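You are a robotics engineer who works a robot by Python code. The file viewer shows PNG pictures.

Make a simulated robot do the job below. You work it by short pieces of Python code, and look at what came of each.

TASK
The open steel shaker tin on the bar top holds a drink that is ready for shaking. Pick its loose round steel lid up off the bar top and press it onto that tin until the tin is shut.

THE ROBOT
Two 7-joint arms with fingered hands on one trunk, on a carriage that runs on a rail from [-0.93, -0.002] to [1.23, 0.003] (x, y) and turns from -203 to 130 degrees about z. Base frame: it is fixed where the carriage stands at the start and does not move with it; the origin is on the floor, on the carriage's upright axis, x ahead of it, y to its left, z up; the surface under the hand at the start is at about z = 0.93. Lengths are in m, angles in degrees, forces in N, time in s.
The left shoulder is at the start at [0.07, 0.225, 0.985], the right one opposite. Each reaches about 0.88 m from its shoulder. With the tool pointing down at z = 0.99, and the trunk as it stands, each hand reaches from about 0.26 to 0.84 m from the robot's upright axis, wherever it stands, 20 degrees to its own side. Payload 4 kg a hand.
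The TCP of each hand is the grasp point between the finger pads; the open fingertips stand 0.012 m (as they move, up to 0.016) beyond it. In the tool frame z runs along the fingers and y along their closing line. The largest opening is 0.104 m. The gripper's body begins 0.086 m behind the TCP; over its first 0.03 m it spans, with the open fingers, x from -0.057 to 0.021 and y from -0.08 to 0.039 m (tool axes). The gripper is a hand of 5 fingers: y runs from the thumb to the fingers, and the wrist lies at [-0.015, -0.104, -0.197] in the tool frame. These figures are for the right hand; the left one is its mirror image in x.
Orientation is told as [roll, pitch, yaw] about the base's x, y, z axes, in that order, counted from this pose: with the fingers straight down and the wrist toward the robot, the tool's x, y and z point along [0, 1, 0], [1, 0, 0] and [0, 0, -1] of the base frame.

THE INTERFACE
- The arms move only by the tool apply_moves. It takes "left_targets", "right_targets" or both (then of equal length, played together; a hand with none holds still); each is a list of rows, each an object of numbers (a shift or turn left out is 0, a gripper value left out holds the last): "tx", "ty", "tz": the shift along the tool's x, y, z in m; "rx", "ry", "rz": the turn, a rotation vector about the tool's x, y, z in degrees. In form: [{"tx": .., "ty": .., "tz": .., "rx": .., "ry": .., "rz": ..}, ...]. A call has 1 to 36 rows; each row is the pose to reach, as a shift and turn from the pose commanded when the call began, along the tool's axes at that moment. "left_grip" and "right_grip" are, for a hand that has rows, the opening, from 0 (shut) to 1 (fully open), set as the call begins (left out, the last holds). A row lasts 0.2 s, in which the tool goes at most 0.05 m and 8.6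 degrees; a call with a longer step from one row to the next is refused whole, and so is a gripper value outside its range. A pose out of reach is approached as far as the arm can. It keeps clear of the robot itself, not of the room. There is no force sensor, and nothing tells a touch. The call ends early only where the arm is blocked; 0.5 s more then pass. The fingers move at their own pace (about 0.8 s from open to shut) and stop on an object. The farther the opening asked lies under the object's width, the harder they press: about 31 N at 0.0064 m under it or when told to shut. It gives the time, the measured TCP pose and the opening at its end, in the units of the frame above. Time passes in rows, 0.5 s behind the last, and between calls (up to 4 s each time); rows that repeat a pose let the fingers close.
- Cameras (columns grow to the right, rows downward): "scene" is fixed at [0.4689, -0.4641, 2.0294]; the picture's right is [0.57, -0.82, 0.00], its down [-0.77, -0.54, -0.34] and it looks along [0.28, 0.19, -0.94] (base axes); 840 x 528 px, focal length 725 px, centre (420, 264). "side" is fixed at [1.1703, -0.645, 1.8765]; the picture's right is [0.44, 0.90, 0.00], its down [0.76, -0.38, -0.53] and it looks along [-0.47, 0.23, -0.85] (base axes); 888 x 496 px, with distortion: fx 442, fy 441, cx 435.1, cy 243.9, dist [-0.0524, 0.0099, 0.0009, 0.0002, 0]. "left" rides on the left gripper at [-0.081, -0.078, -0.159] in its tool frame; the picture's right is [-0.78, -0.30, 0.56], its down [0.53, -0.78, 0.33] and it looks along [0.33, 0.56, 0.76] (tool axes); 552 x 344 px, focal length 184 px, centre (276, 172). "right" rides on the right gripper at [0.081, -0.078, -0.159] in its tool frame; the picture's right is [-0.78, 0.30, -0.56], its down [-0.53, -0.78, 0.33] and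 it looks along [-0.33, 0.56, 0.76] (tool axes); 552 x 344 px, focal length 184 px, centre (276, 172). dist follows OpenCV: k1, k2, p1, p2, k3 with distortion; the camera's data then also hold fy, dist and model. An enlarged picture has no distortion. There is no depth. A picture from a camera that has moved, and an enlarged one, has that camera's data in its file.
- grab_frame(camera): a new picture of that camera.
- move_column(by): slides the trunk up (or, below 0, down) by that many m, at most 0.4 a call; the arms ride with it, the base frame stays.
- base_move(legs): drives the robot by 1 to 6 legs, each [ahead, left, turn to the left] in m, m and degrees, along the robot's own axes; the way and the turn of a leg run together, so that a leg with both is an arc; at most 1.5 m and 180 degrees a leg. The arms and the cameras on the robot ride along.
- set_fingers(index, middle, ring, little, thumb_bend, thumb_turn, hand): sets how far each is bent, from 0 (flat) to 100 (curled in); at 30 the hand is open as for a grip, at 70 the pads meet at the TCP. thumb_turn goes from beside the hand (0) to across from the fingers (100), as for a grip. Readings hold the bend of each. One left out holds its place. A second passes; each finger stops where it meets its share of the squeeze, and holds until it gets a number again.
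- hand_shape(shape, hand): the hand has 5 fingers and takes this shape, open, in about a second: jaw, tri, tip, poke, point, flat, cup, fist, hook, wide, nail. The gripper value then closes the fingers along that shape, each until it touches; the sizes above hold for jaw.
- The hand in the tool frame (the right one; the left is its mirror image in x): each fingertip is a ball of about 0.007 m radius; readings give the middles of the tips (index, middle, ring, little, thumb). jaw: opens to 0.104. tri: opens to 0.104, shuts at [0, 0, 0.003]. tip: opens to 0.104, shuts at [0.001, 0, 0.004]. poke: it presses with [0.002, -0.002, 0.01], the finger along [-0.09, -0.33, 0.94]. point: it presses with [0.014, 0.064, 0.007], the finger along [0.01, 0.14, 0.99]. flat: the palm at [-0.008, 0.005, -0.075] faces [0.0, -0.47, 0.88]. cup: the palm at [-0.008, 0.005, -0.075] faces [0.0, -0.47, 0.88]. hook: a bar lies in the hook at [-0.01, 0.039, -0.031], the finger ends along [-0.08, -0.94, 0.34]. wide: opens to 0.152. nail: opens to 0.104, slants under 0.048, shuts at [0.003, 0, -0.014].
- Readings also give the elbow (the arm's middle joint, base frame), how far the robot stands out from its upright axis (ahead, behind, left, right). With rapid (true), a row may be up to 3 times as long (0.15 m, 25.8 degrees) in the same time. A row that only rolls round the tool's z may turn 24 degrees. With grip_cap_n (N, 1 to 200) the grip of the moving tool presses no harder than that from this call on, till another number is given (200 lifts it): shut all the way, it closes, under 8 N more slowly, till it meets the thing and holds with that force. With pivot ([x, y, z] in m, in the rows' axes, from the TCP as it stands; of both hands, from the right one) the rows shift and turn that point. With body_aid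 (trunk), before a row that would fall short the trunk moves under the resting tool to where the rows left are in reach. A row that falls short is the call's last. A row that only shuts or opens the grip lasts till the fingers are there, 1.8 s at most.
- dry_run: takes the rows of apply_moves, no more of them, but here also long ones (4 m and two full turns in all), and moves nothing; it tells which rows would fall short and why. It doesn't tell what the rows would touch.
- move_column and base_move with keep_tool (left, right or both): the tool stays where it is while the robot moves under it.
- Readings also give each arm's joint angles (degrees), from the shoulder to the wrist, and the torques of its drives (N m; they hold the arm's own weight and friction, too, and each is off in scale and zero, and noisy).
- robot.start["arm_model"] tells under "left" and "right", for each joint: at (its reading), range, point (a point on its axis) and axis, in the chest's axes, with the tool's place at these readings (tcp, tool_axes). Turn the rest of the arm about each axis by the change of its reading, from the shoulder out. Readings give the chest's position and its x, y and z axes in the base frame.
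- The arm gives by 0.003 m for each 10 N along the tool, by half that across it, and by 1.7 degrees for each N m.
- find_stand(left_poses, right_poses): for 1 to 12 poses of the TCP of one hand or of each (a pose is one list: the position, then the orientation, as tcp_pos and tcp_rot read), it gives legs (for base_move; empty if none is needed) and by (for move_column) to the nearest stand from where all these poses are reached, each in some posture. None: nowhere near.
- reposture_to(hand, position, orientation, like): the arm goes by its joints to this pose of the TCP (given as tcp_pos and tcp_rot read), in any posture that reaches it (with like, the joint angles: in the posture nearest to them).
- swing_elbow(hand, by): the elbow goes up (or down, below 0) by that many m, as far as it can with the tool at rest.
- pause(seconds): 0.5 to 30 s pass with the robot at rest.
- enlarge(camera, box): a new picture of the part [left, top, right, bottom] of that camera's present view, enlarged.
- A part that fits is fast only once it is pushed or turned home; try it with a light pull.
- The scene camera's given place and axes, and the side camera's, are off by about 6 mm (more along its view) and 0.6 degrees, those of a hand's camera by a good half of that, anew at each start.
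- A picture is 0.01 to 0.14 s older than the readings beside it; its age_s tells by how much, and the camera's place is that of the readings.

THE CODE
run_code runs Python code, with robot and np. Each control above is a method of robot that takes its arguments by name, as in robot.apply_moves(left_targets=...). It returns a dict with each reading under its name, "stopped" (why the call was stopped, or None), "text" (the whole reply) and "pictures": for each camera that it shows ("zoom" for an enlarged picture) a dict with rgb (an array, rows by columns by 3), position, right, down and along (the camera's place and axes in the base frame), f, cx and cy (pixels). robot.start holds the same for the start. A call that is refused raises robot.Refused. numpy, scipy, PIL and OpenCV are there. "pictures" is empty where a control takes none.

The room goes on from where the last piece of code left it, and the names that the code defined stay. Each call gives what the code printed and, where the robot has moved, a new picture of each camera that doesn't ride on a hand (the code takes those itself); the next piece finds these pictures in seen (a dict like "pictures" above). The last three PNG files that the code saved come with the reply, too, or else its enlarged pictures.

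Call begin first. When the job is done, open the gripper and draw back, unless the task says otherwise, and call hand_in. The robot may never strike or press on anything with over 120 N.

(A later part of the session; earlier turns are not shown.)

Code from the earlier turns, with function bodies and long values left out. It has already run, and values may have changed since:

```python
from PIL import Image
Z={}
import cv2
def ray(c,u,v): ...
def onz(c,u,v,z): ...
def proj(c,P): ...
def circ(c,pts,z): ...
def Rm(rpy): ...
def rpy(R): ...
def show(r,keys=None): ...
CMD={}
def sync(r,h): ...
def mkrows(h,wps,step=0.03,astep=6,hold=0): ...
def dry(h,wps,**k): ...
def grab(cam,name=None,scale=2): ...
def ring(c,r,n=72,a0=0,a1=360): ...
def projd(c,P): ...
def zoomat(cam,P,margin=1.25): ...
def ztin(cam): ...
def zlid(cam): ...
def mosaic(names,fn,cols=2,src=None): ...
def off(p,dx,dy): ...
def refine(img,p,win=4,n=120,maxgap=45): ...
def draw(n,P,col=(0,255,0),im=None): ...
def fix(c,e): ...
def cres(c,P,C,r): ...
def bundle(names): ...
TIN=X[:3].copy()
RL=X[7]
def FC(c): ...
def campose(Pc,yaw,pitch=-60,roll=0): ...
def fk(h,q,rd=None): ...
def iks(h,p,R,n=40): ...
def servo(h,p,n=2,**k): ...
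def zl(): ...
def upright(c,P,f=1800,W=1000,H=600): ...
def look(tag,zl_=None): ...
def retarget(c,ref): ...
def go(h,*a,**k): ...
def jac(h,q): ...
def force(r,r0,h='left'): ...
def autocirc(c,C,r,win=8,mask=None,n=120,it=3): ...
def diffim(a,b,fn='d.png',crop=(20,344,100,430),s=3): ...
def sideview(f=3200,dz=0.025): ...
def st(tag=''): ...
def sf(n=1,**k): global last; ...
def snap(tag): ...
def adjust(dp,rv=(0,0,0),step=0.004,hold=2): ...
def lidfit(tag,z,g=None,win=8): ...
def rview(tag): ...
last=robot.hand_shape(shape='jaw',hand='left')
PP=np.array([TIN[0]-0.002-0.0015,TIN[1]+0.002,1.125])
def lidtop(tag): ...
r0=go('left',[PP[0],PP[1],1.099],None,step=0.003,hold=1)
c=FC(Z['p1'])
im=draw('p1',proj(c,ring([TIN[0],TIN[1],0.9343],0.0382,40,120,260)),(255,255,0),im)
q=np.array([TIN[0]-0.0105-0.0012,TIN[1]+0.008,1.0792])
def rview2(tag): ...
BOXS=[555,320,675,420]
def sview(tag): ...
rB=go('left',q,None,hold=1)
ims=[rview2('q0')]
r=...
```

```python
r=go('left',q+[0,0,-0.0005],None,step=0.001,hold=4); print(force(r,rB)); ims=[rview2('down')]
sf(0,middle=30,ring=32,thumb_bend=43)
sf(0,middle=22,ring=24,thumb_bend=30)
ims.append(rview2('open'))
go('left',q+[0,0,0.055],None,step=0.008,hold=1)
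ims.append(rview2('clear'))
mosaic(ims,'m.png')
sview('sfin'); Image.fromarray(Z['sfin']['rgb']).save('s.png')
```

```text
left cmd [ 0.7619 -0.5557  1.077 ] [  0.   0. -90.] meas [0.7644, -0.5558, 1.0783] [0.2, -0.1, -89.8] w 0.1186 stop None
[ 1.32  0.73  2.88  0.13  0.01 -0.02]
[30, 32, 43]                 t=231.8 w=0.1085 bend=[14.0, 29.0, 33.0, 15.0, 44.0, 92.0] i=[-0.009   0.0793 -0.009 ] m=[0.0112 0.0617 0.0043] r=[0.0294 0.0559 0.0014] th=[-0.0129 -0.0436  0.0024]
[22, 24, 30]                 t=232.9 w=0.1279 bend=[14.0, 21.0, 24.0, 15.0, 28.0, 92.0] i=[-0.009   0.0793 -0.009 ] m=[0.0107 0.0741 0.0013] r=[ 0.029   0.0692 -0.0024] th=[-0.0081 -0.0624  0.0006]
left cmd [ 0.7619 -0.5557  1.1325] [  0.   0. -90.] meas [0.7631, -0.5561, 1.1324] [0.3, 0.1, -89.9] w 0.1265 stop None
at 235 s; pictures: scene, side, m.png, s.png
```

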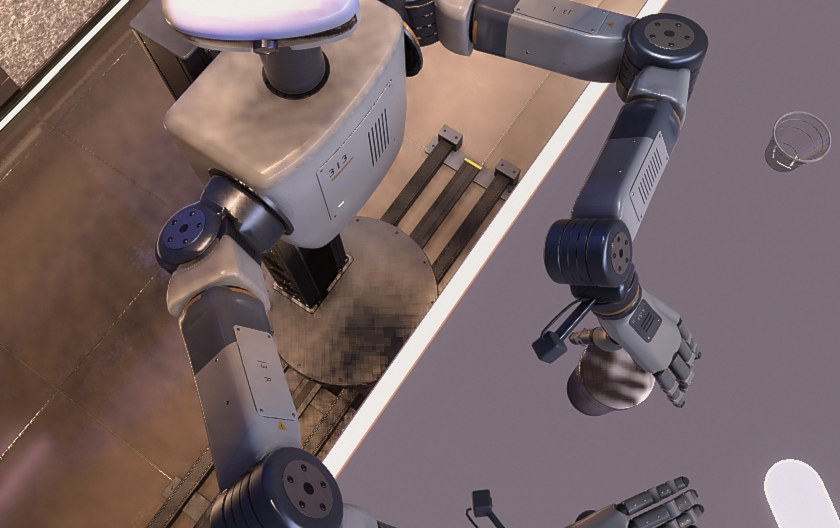

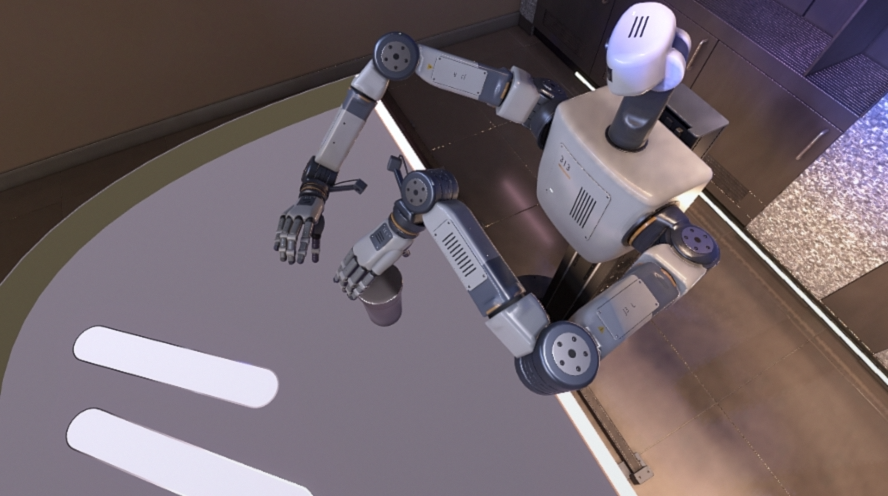

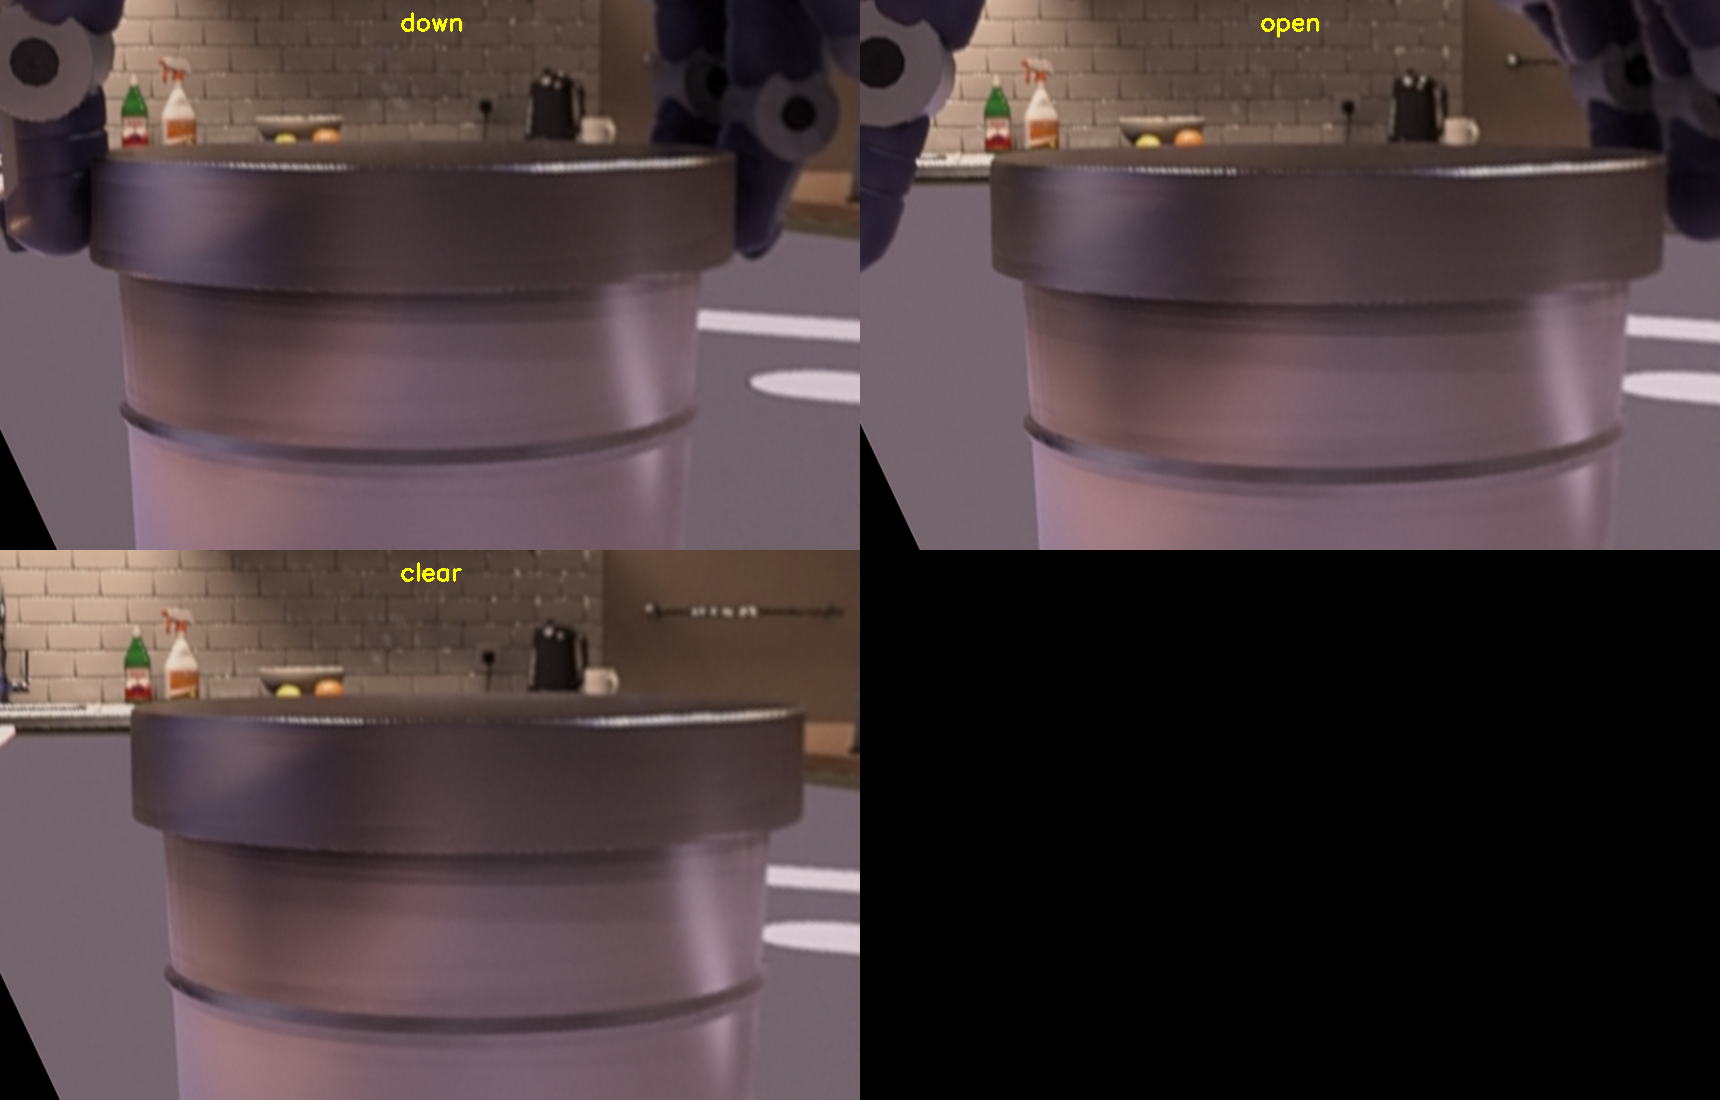

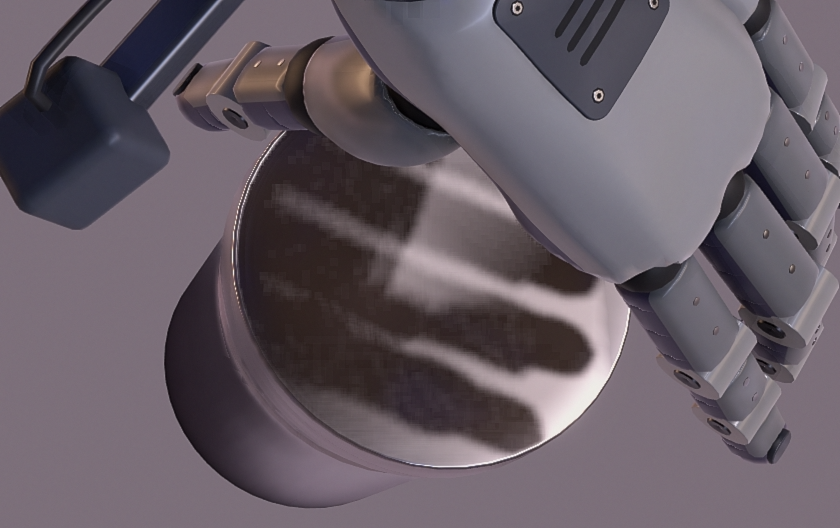

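```python
C,o,e=autocirc(Z['sfin'],[TIN[0]-0.008,TIN[1]-0.004,1.0835],RL+0.0003,win=20,mask=lambda a:100<a<265,it=4); print(C.round(4),((C-TIN)*1000).round(1),e)
Image.fromarray(draw('sfin',proj(FC(Z['sfin']),ring(C,RL)))).save('s.png')
T2=C.copy()
last=robot.hand_shape(shape='jaw',hand='left')
PP=np.array([T2[0]-0.002-0.001,T2[1]+0.002,1.125])
go('left',PP,[0,0,-90],hold=14,grip=0.0); st()
r0=go('left',[PP[0],PP[1],1.100],None,step=0.008,hold=2)
Image.fromarray(rview2('over')).save('m.png')
```

```text
[ 0.7643 -0.5633  1.0835] [-9.2 -2.2  1.9] 0.00011232935647807057
left cmd [ 0.7613 -0.5613  1.125 ] [  0.   0. -90.] meas [0.7638, -0.5611, 1.1241] [0.3, 0.1, -89.9] w 0.0471 stop None
                             t=239.1 w=0.0471 bend=[32.0, 70.0, 71.0, 71.0, 53.0, 100.0] i=[-0.0063  0.0573  0.0032] m=[0.0102 0.0059 0.004 ] r=[0.0287 0.005  0.0002] th=[-0.0001 -0.0343  0.0027]
left cmd [ 0.7613 -0.5613  1.1   ] [  0.   0. -90.] meas [0.7627, -0.5619, 1.1017] [0.3, 0.1, -89.9] w 0.0211 stop None
at 243 s; pictures: scene, side, s.png, m.png
```

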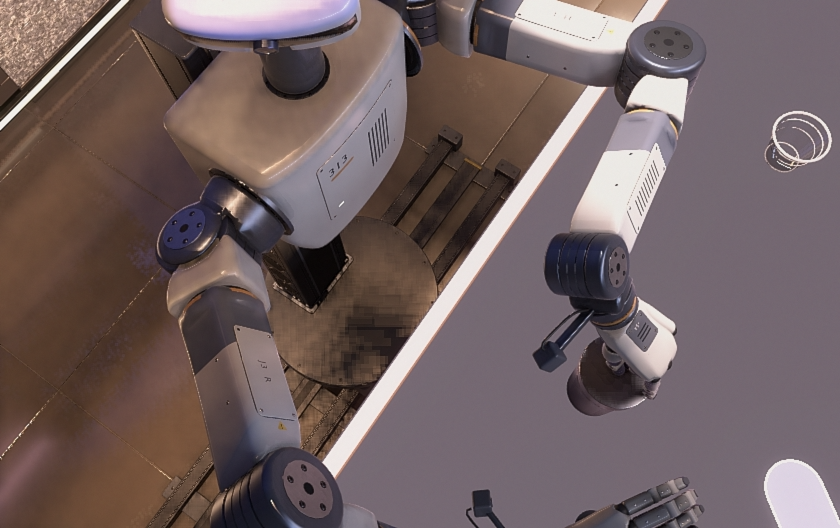

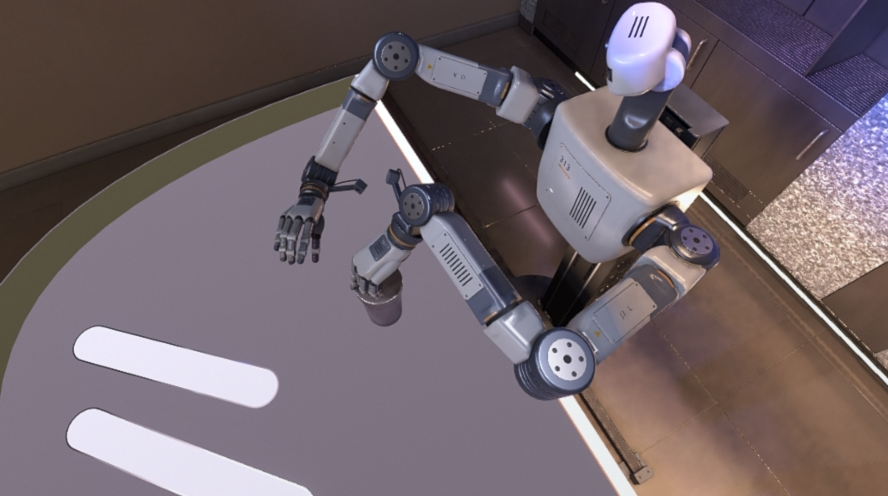

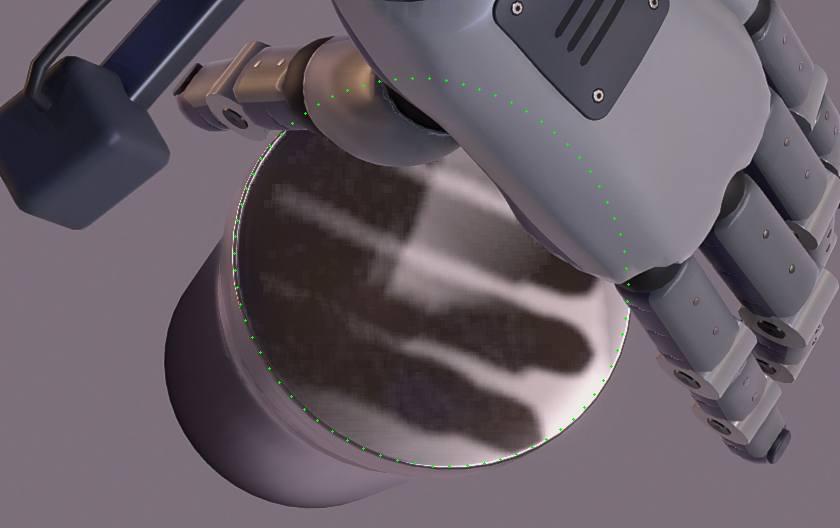

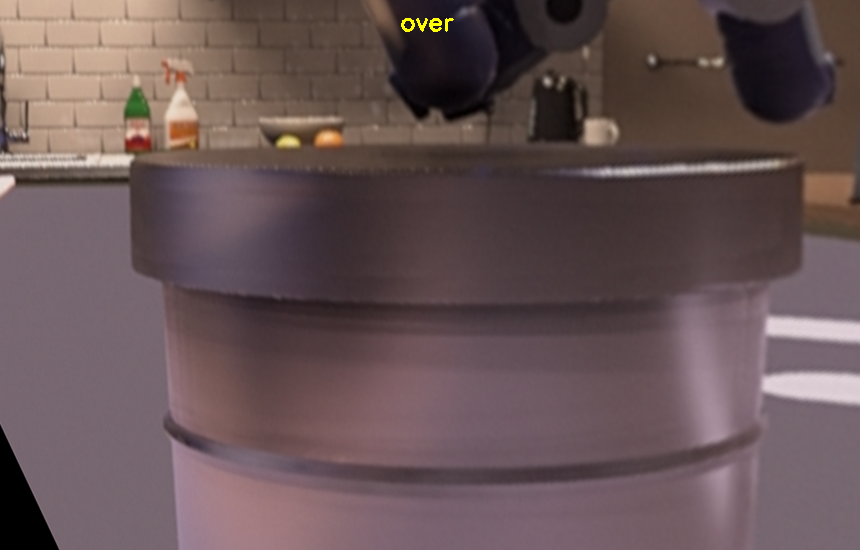

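```python
st()
go('left',PP,None,step=0.01,hold=1)
go('left',PP,None,hold=10,grip=0.8); st()
go('left',PP,None,hold=14,grip=0.0); st()
last=robot.pause(seconds=2); st()
```

```text
t=241.2 w=0.0211 bend=[37.0, 72.0, 63.0, 63.0, 75.0, 100.0] i=[-0.0056  0.0457  0.0057] m=[ 0.0106 -0.0007  0.0026] r=[0.0281 0.0146 0.0003] th=[-0.0023  0.0064 -0.0008]
left cmd [ 0.7613 -0.5613  1.125 ] [  0.   0. -90.] meas [0.7642, -0.5619, 1.1262] [0.3, 0.1, -89.9] w 0.0 stop None
left cmd [ 0.7613 -0.5613  1.125 ] [  0.   0. -90.] meas [0.7641, -0.5617, 1.126] [0.3, 0.1, -89.9] w 0.0821 stop None
                             t=249.1 w=0.0821 bend=[38.0, 38.0, 38.0, 40.0, 39.0, 99.0] i=[-0.0057  0.0485  0.004 ] m=[0.0117 0.0491 0.0042] r=[0.0289 0.0489 0.0002] th=[-0.0003 -0.0499  0.0028]
left cmd [ 0.7613 -0.5613  1.125 ] [  0.   0. -90.] meas [0.7641, -0.5617, 1.126] [0.3, 0.1, -89.9] w 0.0 stop None
                             t=254.9 w=0.0 bend=[70.0, 72.0, 71.0, 71.0, 76.0, 100.0] i=[-0.0069  0.0053  0.0047] m=[0.0088 0.0009 0.0028] r=[0.0282 0.0033 0.0005] th=[-0.0011  0.0007  0.0005]
                             t=256.9 w=0.0 bend=[70.0, 72.0, 71.0, 71.0, 76.0, 100.0] i=[-0.0069  0.0053  0.0047] m=[0.0088 0.0009 0.0028] r=[0.0282 0.0033 0.0005] th=[-0.0011  0.0007  0.0005]
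at 257 s; pictures: scene, side
```

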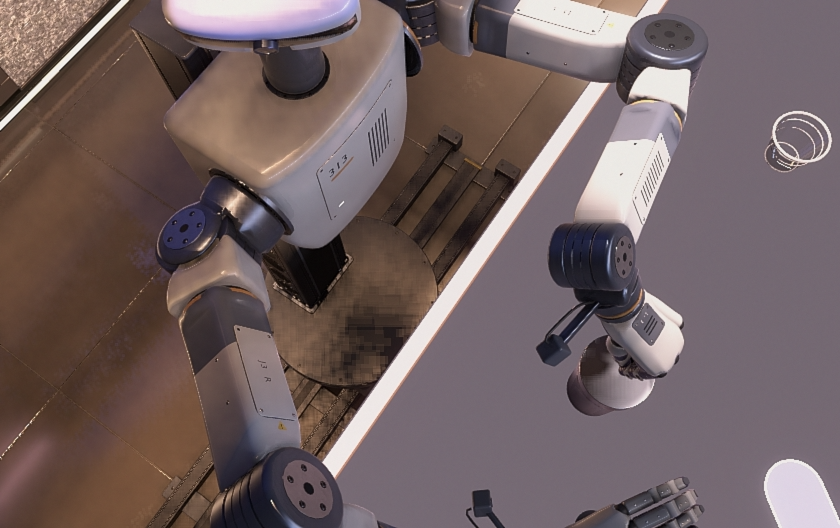

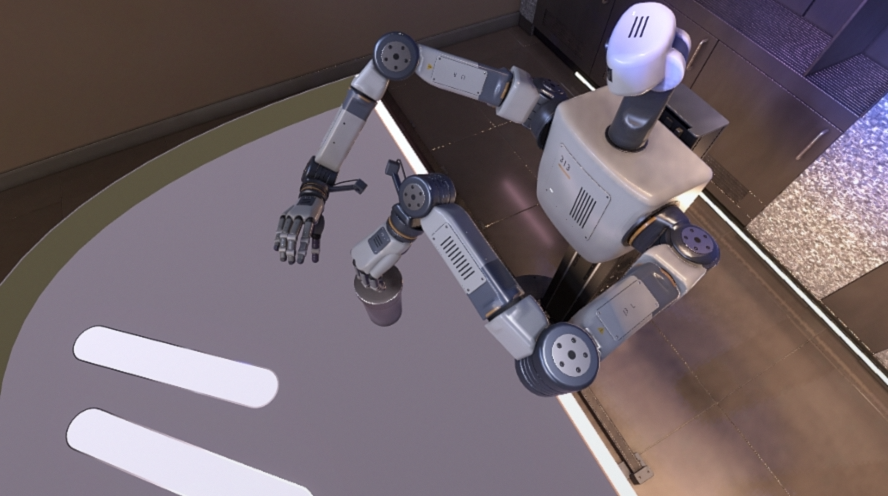

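```python
r0=go('left',[PP[0],PP[1],1.100],None,step=0.008,hold=1)
for z in [1.092,1.086,1.079]:
    r=go('left',[PP[0],PP[1],z],None,step=0.002,hold=2); F=force(r,r0); print('   F',F)
    if np.hypot(*F[:2])>8: break
ims=[rview2('press')]
go('left',[PP[0],PP[1],1.098],None,step=0.004)
go('left',[PP[0],PP[1],1.17],None,step=0.015)
go('left',[0.95,-0.42,1.25],None,step=0.025,hold=2,grip=1.0)
ims.append(rview2('final'))
mosaic(ims,'m.png')
sync(last,'right')
wp=[(CMD['right'][0]+[-0.06,0,0.05],None),([0.50,-0.66,1.25],[0,-55,-50])]
d=dry('right',wp,step=0.025)
if 'every row' in d['text']: go('right',None,wps=wp,step=0.025,hold=1)
last=robot.pause(seconds=2)
sview('sfin'); z2=robot.enlarge(camera='side',box=[330,245,440,340])['pictures']['zoom']
mosaic([Z['sfin']['rgb'],z2['rgb']],'s.png',cols=1)
C,o,e=autocirc(Z['sfin'],T2,RL+0.0003,win=10,it=3); print('tin now',C.round(4),'moved mm',((C-TIN)*1000).round(1)[:2])
print(last['left_width'],last['right_width'])
```

```text
left cmd [ 0.7613 -0.5613  1.1   ] [  0.   0. -90.] meas [0.7643, -0.5614, 1.0993] [0.3, 0.1, -89.9] w 0.0 stop None
left cmd [ 0.7613 -0.5613  1.092 ] [  0.   0. -90.] meas [0.763, -0.5609, 1.0947] [0.1, -0.2, -89.8] w 0.0 stop None
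   F [ 1.36 -1.2   5.25  0.03  0.06 -0.06]
left cmd [ 0.7613 -0.5613  1.086 ] [  0.   0. -90.] meas [0.7626, -0.5607, 1.0945] [-0.3, -0.6, -89.8] w 0.0 stop None
   F [-0.45 -2.46 13.69 -0.06 -0.04  0.03]
left cmd [ 0.7613 -0.5613  1.079 ] [  0.   0. -90.] meas [0.7626, -0.5609, 1.0942] [-0.6, -1.1, -89.7] w 0.0 stop None
   F [-0.23 -3.61 25.18 -0.05 -0.05  0.05]
left cmd [ 0.7613 -0.5613  1.098 ] [  0.   0. -90.] meas [0.7632, -0.5607, 1.0971] [0.3, 0.1, -89.9] w 0.0 stop None
left cmd [ 0.7613 -0.5613  1.17  ] [  0.   0. -90.] meas [0.7648, -0.5611, 1.1699] [0.3, 0.1, -89.9] w 0.0 stop None
left cmd [ 0.95 -0.42  1.25] [  0.   0. -90.] meas [0.9523, -0.4197, 1.2476] [0.2, 0.0, -90.0] w 0.1027 stop None
every row is in reach
right fingertips at the last pose, as now bent (base frame): [[0.527, -0.684, 1.296], [0.515, -0.696, 1.296], [0.499, -0.705, 1.298], [0.477, -0.702, 1.308], [0.478, -0.636, 1.2]]
right cmd [ 0.5  -0.66  1.25] [  0. -55. -50.] meas [0.4976, -0.6614, 1.248] [0.0, -55.1, -50.0] w 0.1039 stop None
tin now [ 0.7642 -0.5633  1.0835] moved mm [-9.4 -2.2]
0.1027 0.1039
at 272 s; pictures: scene, side, m.png, s.png
```

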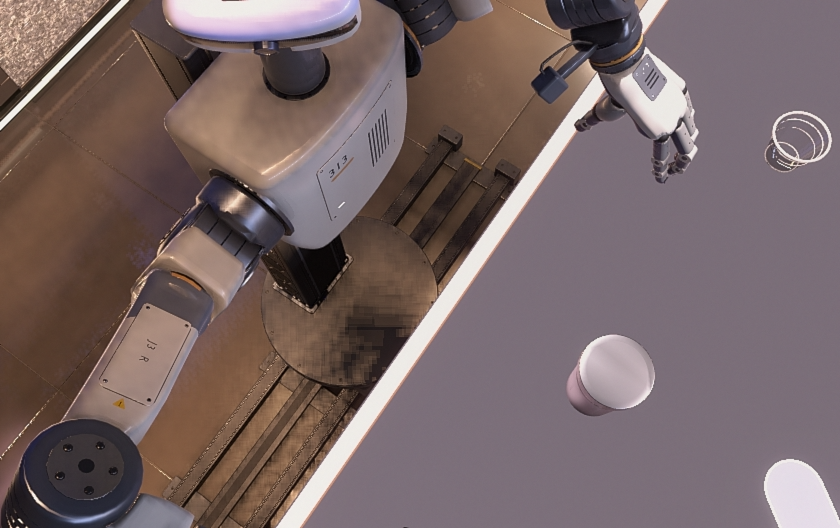

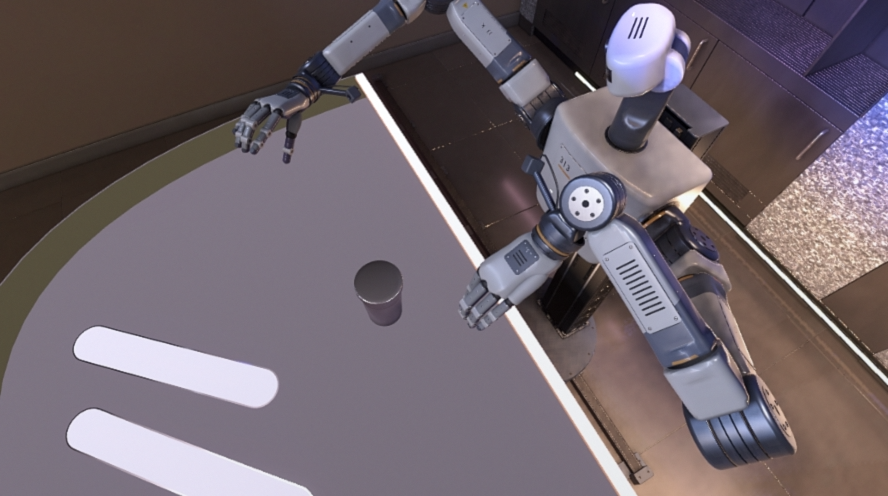

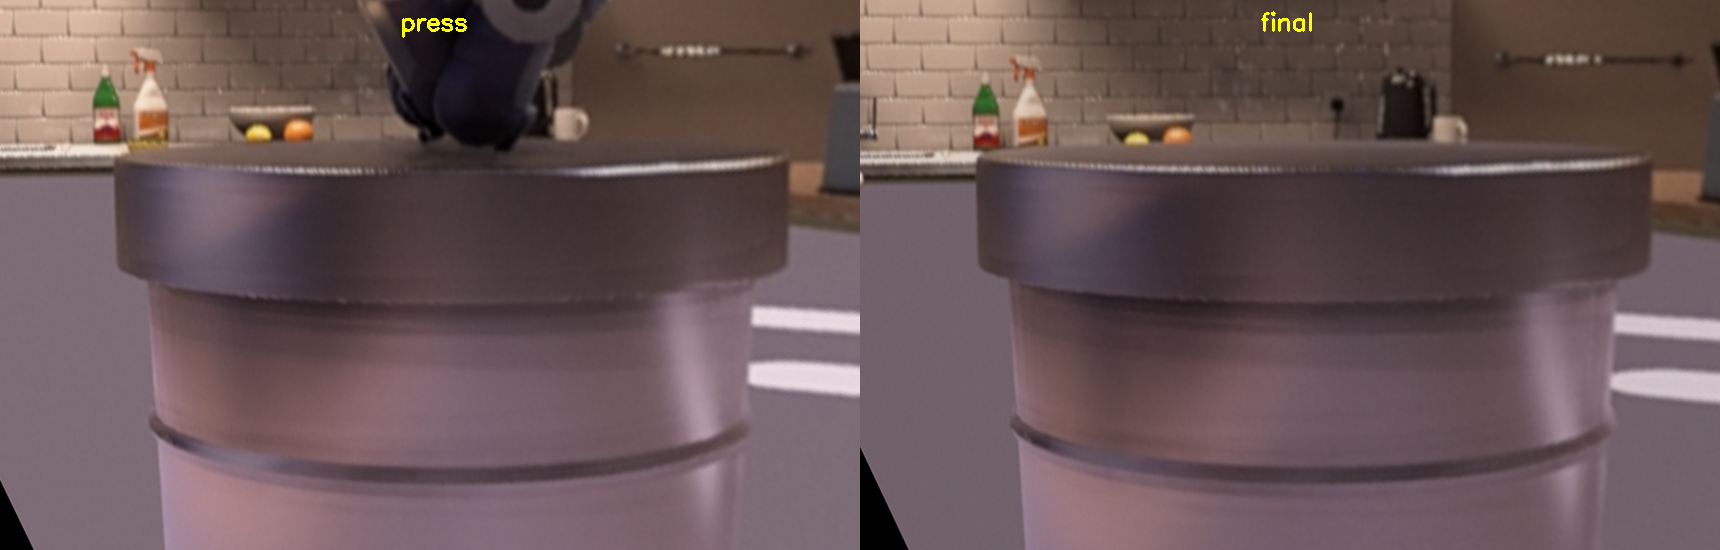

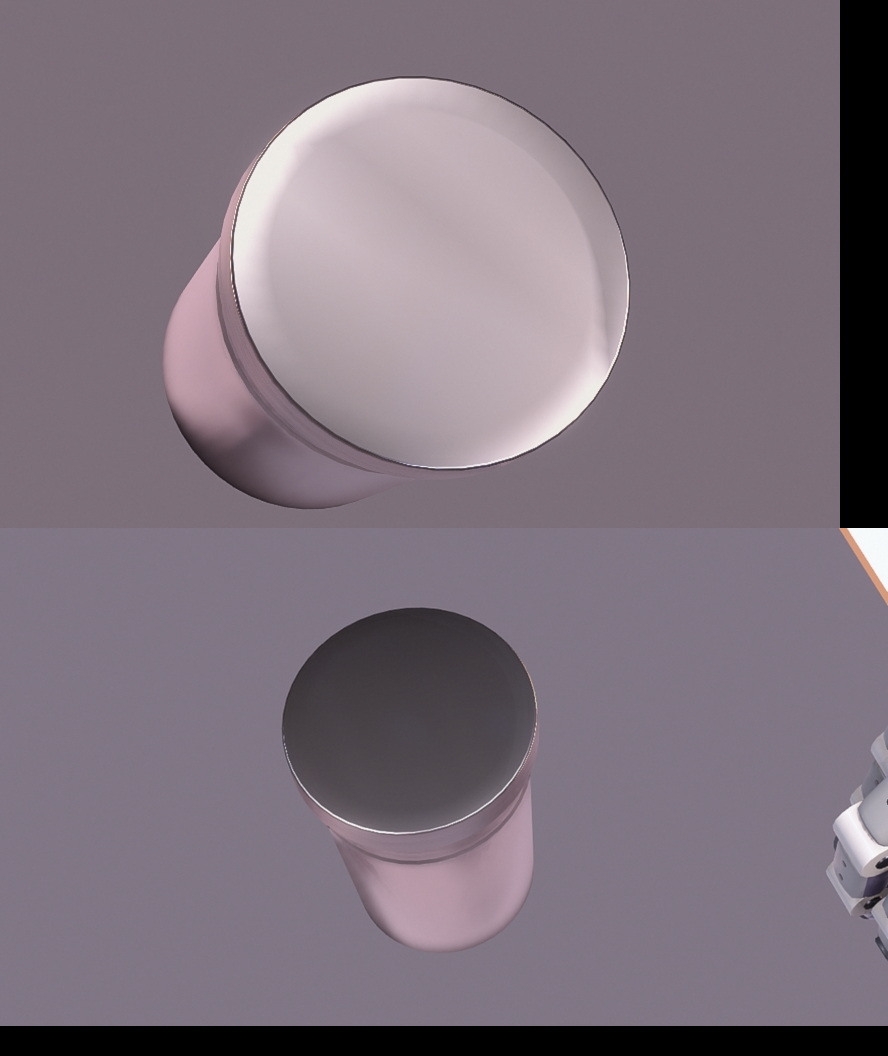

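Request:
hand_in()

```text
Handed in.
```

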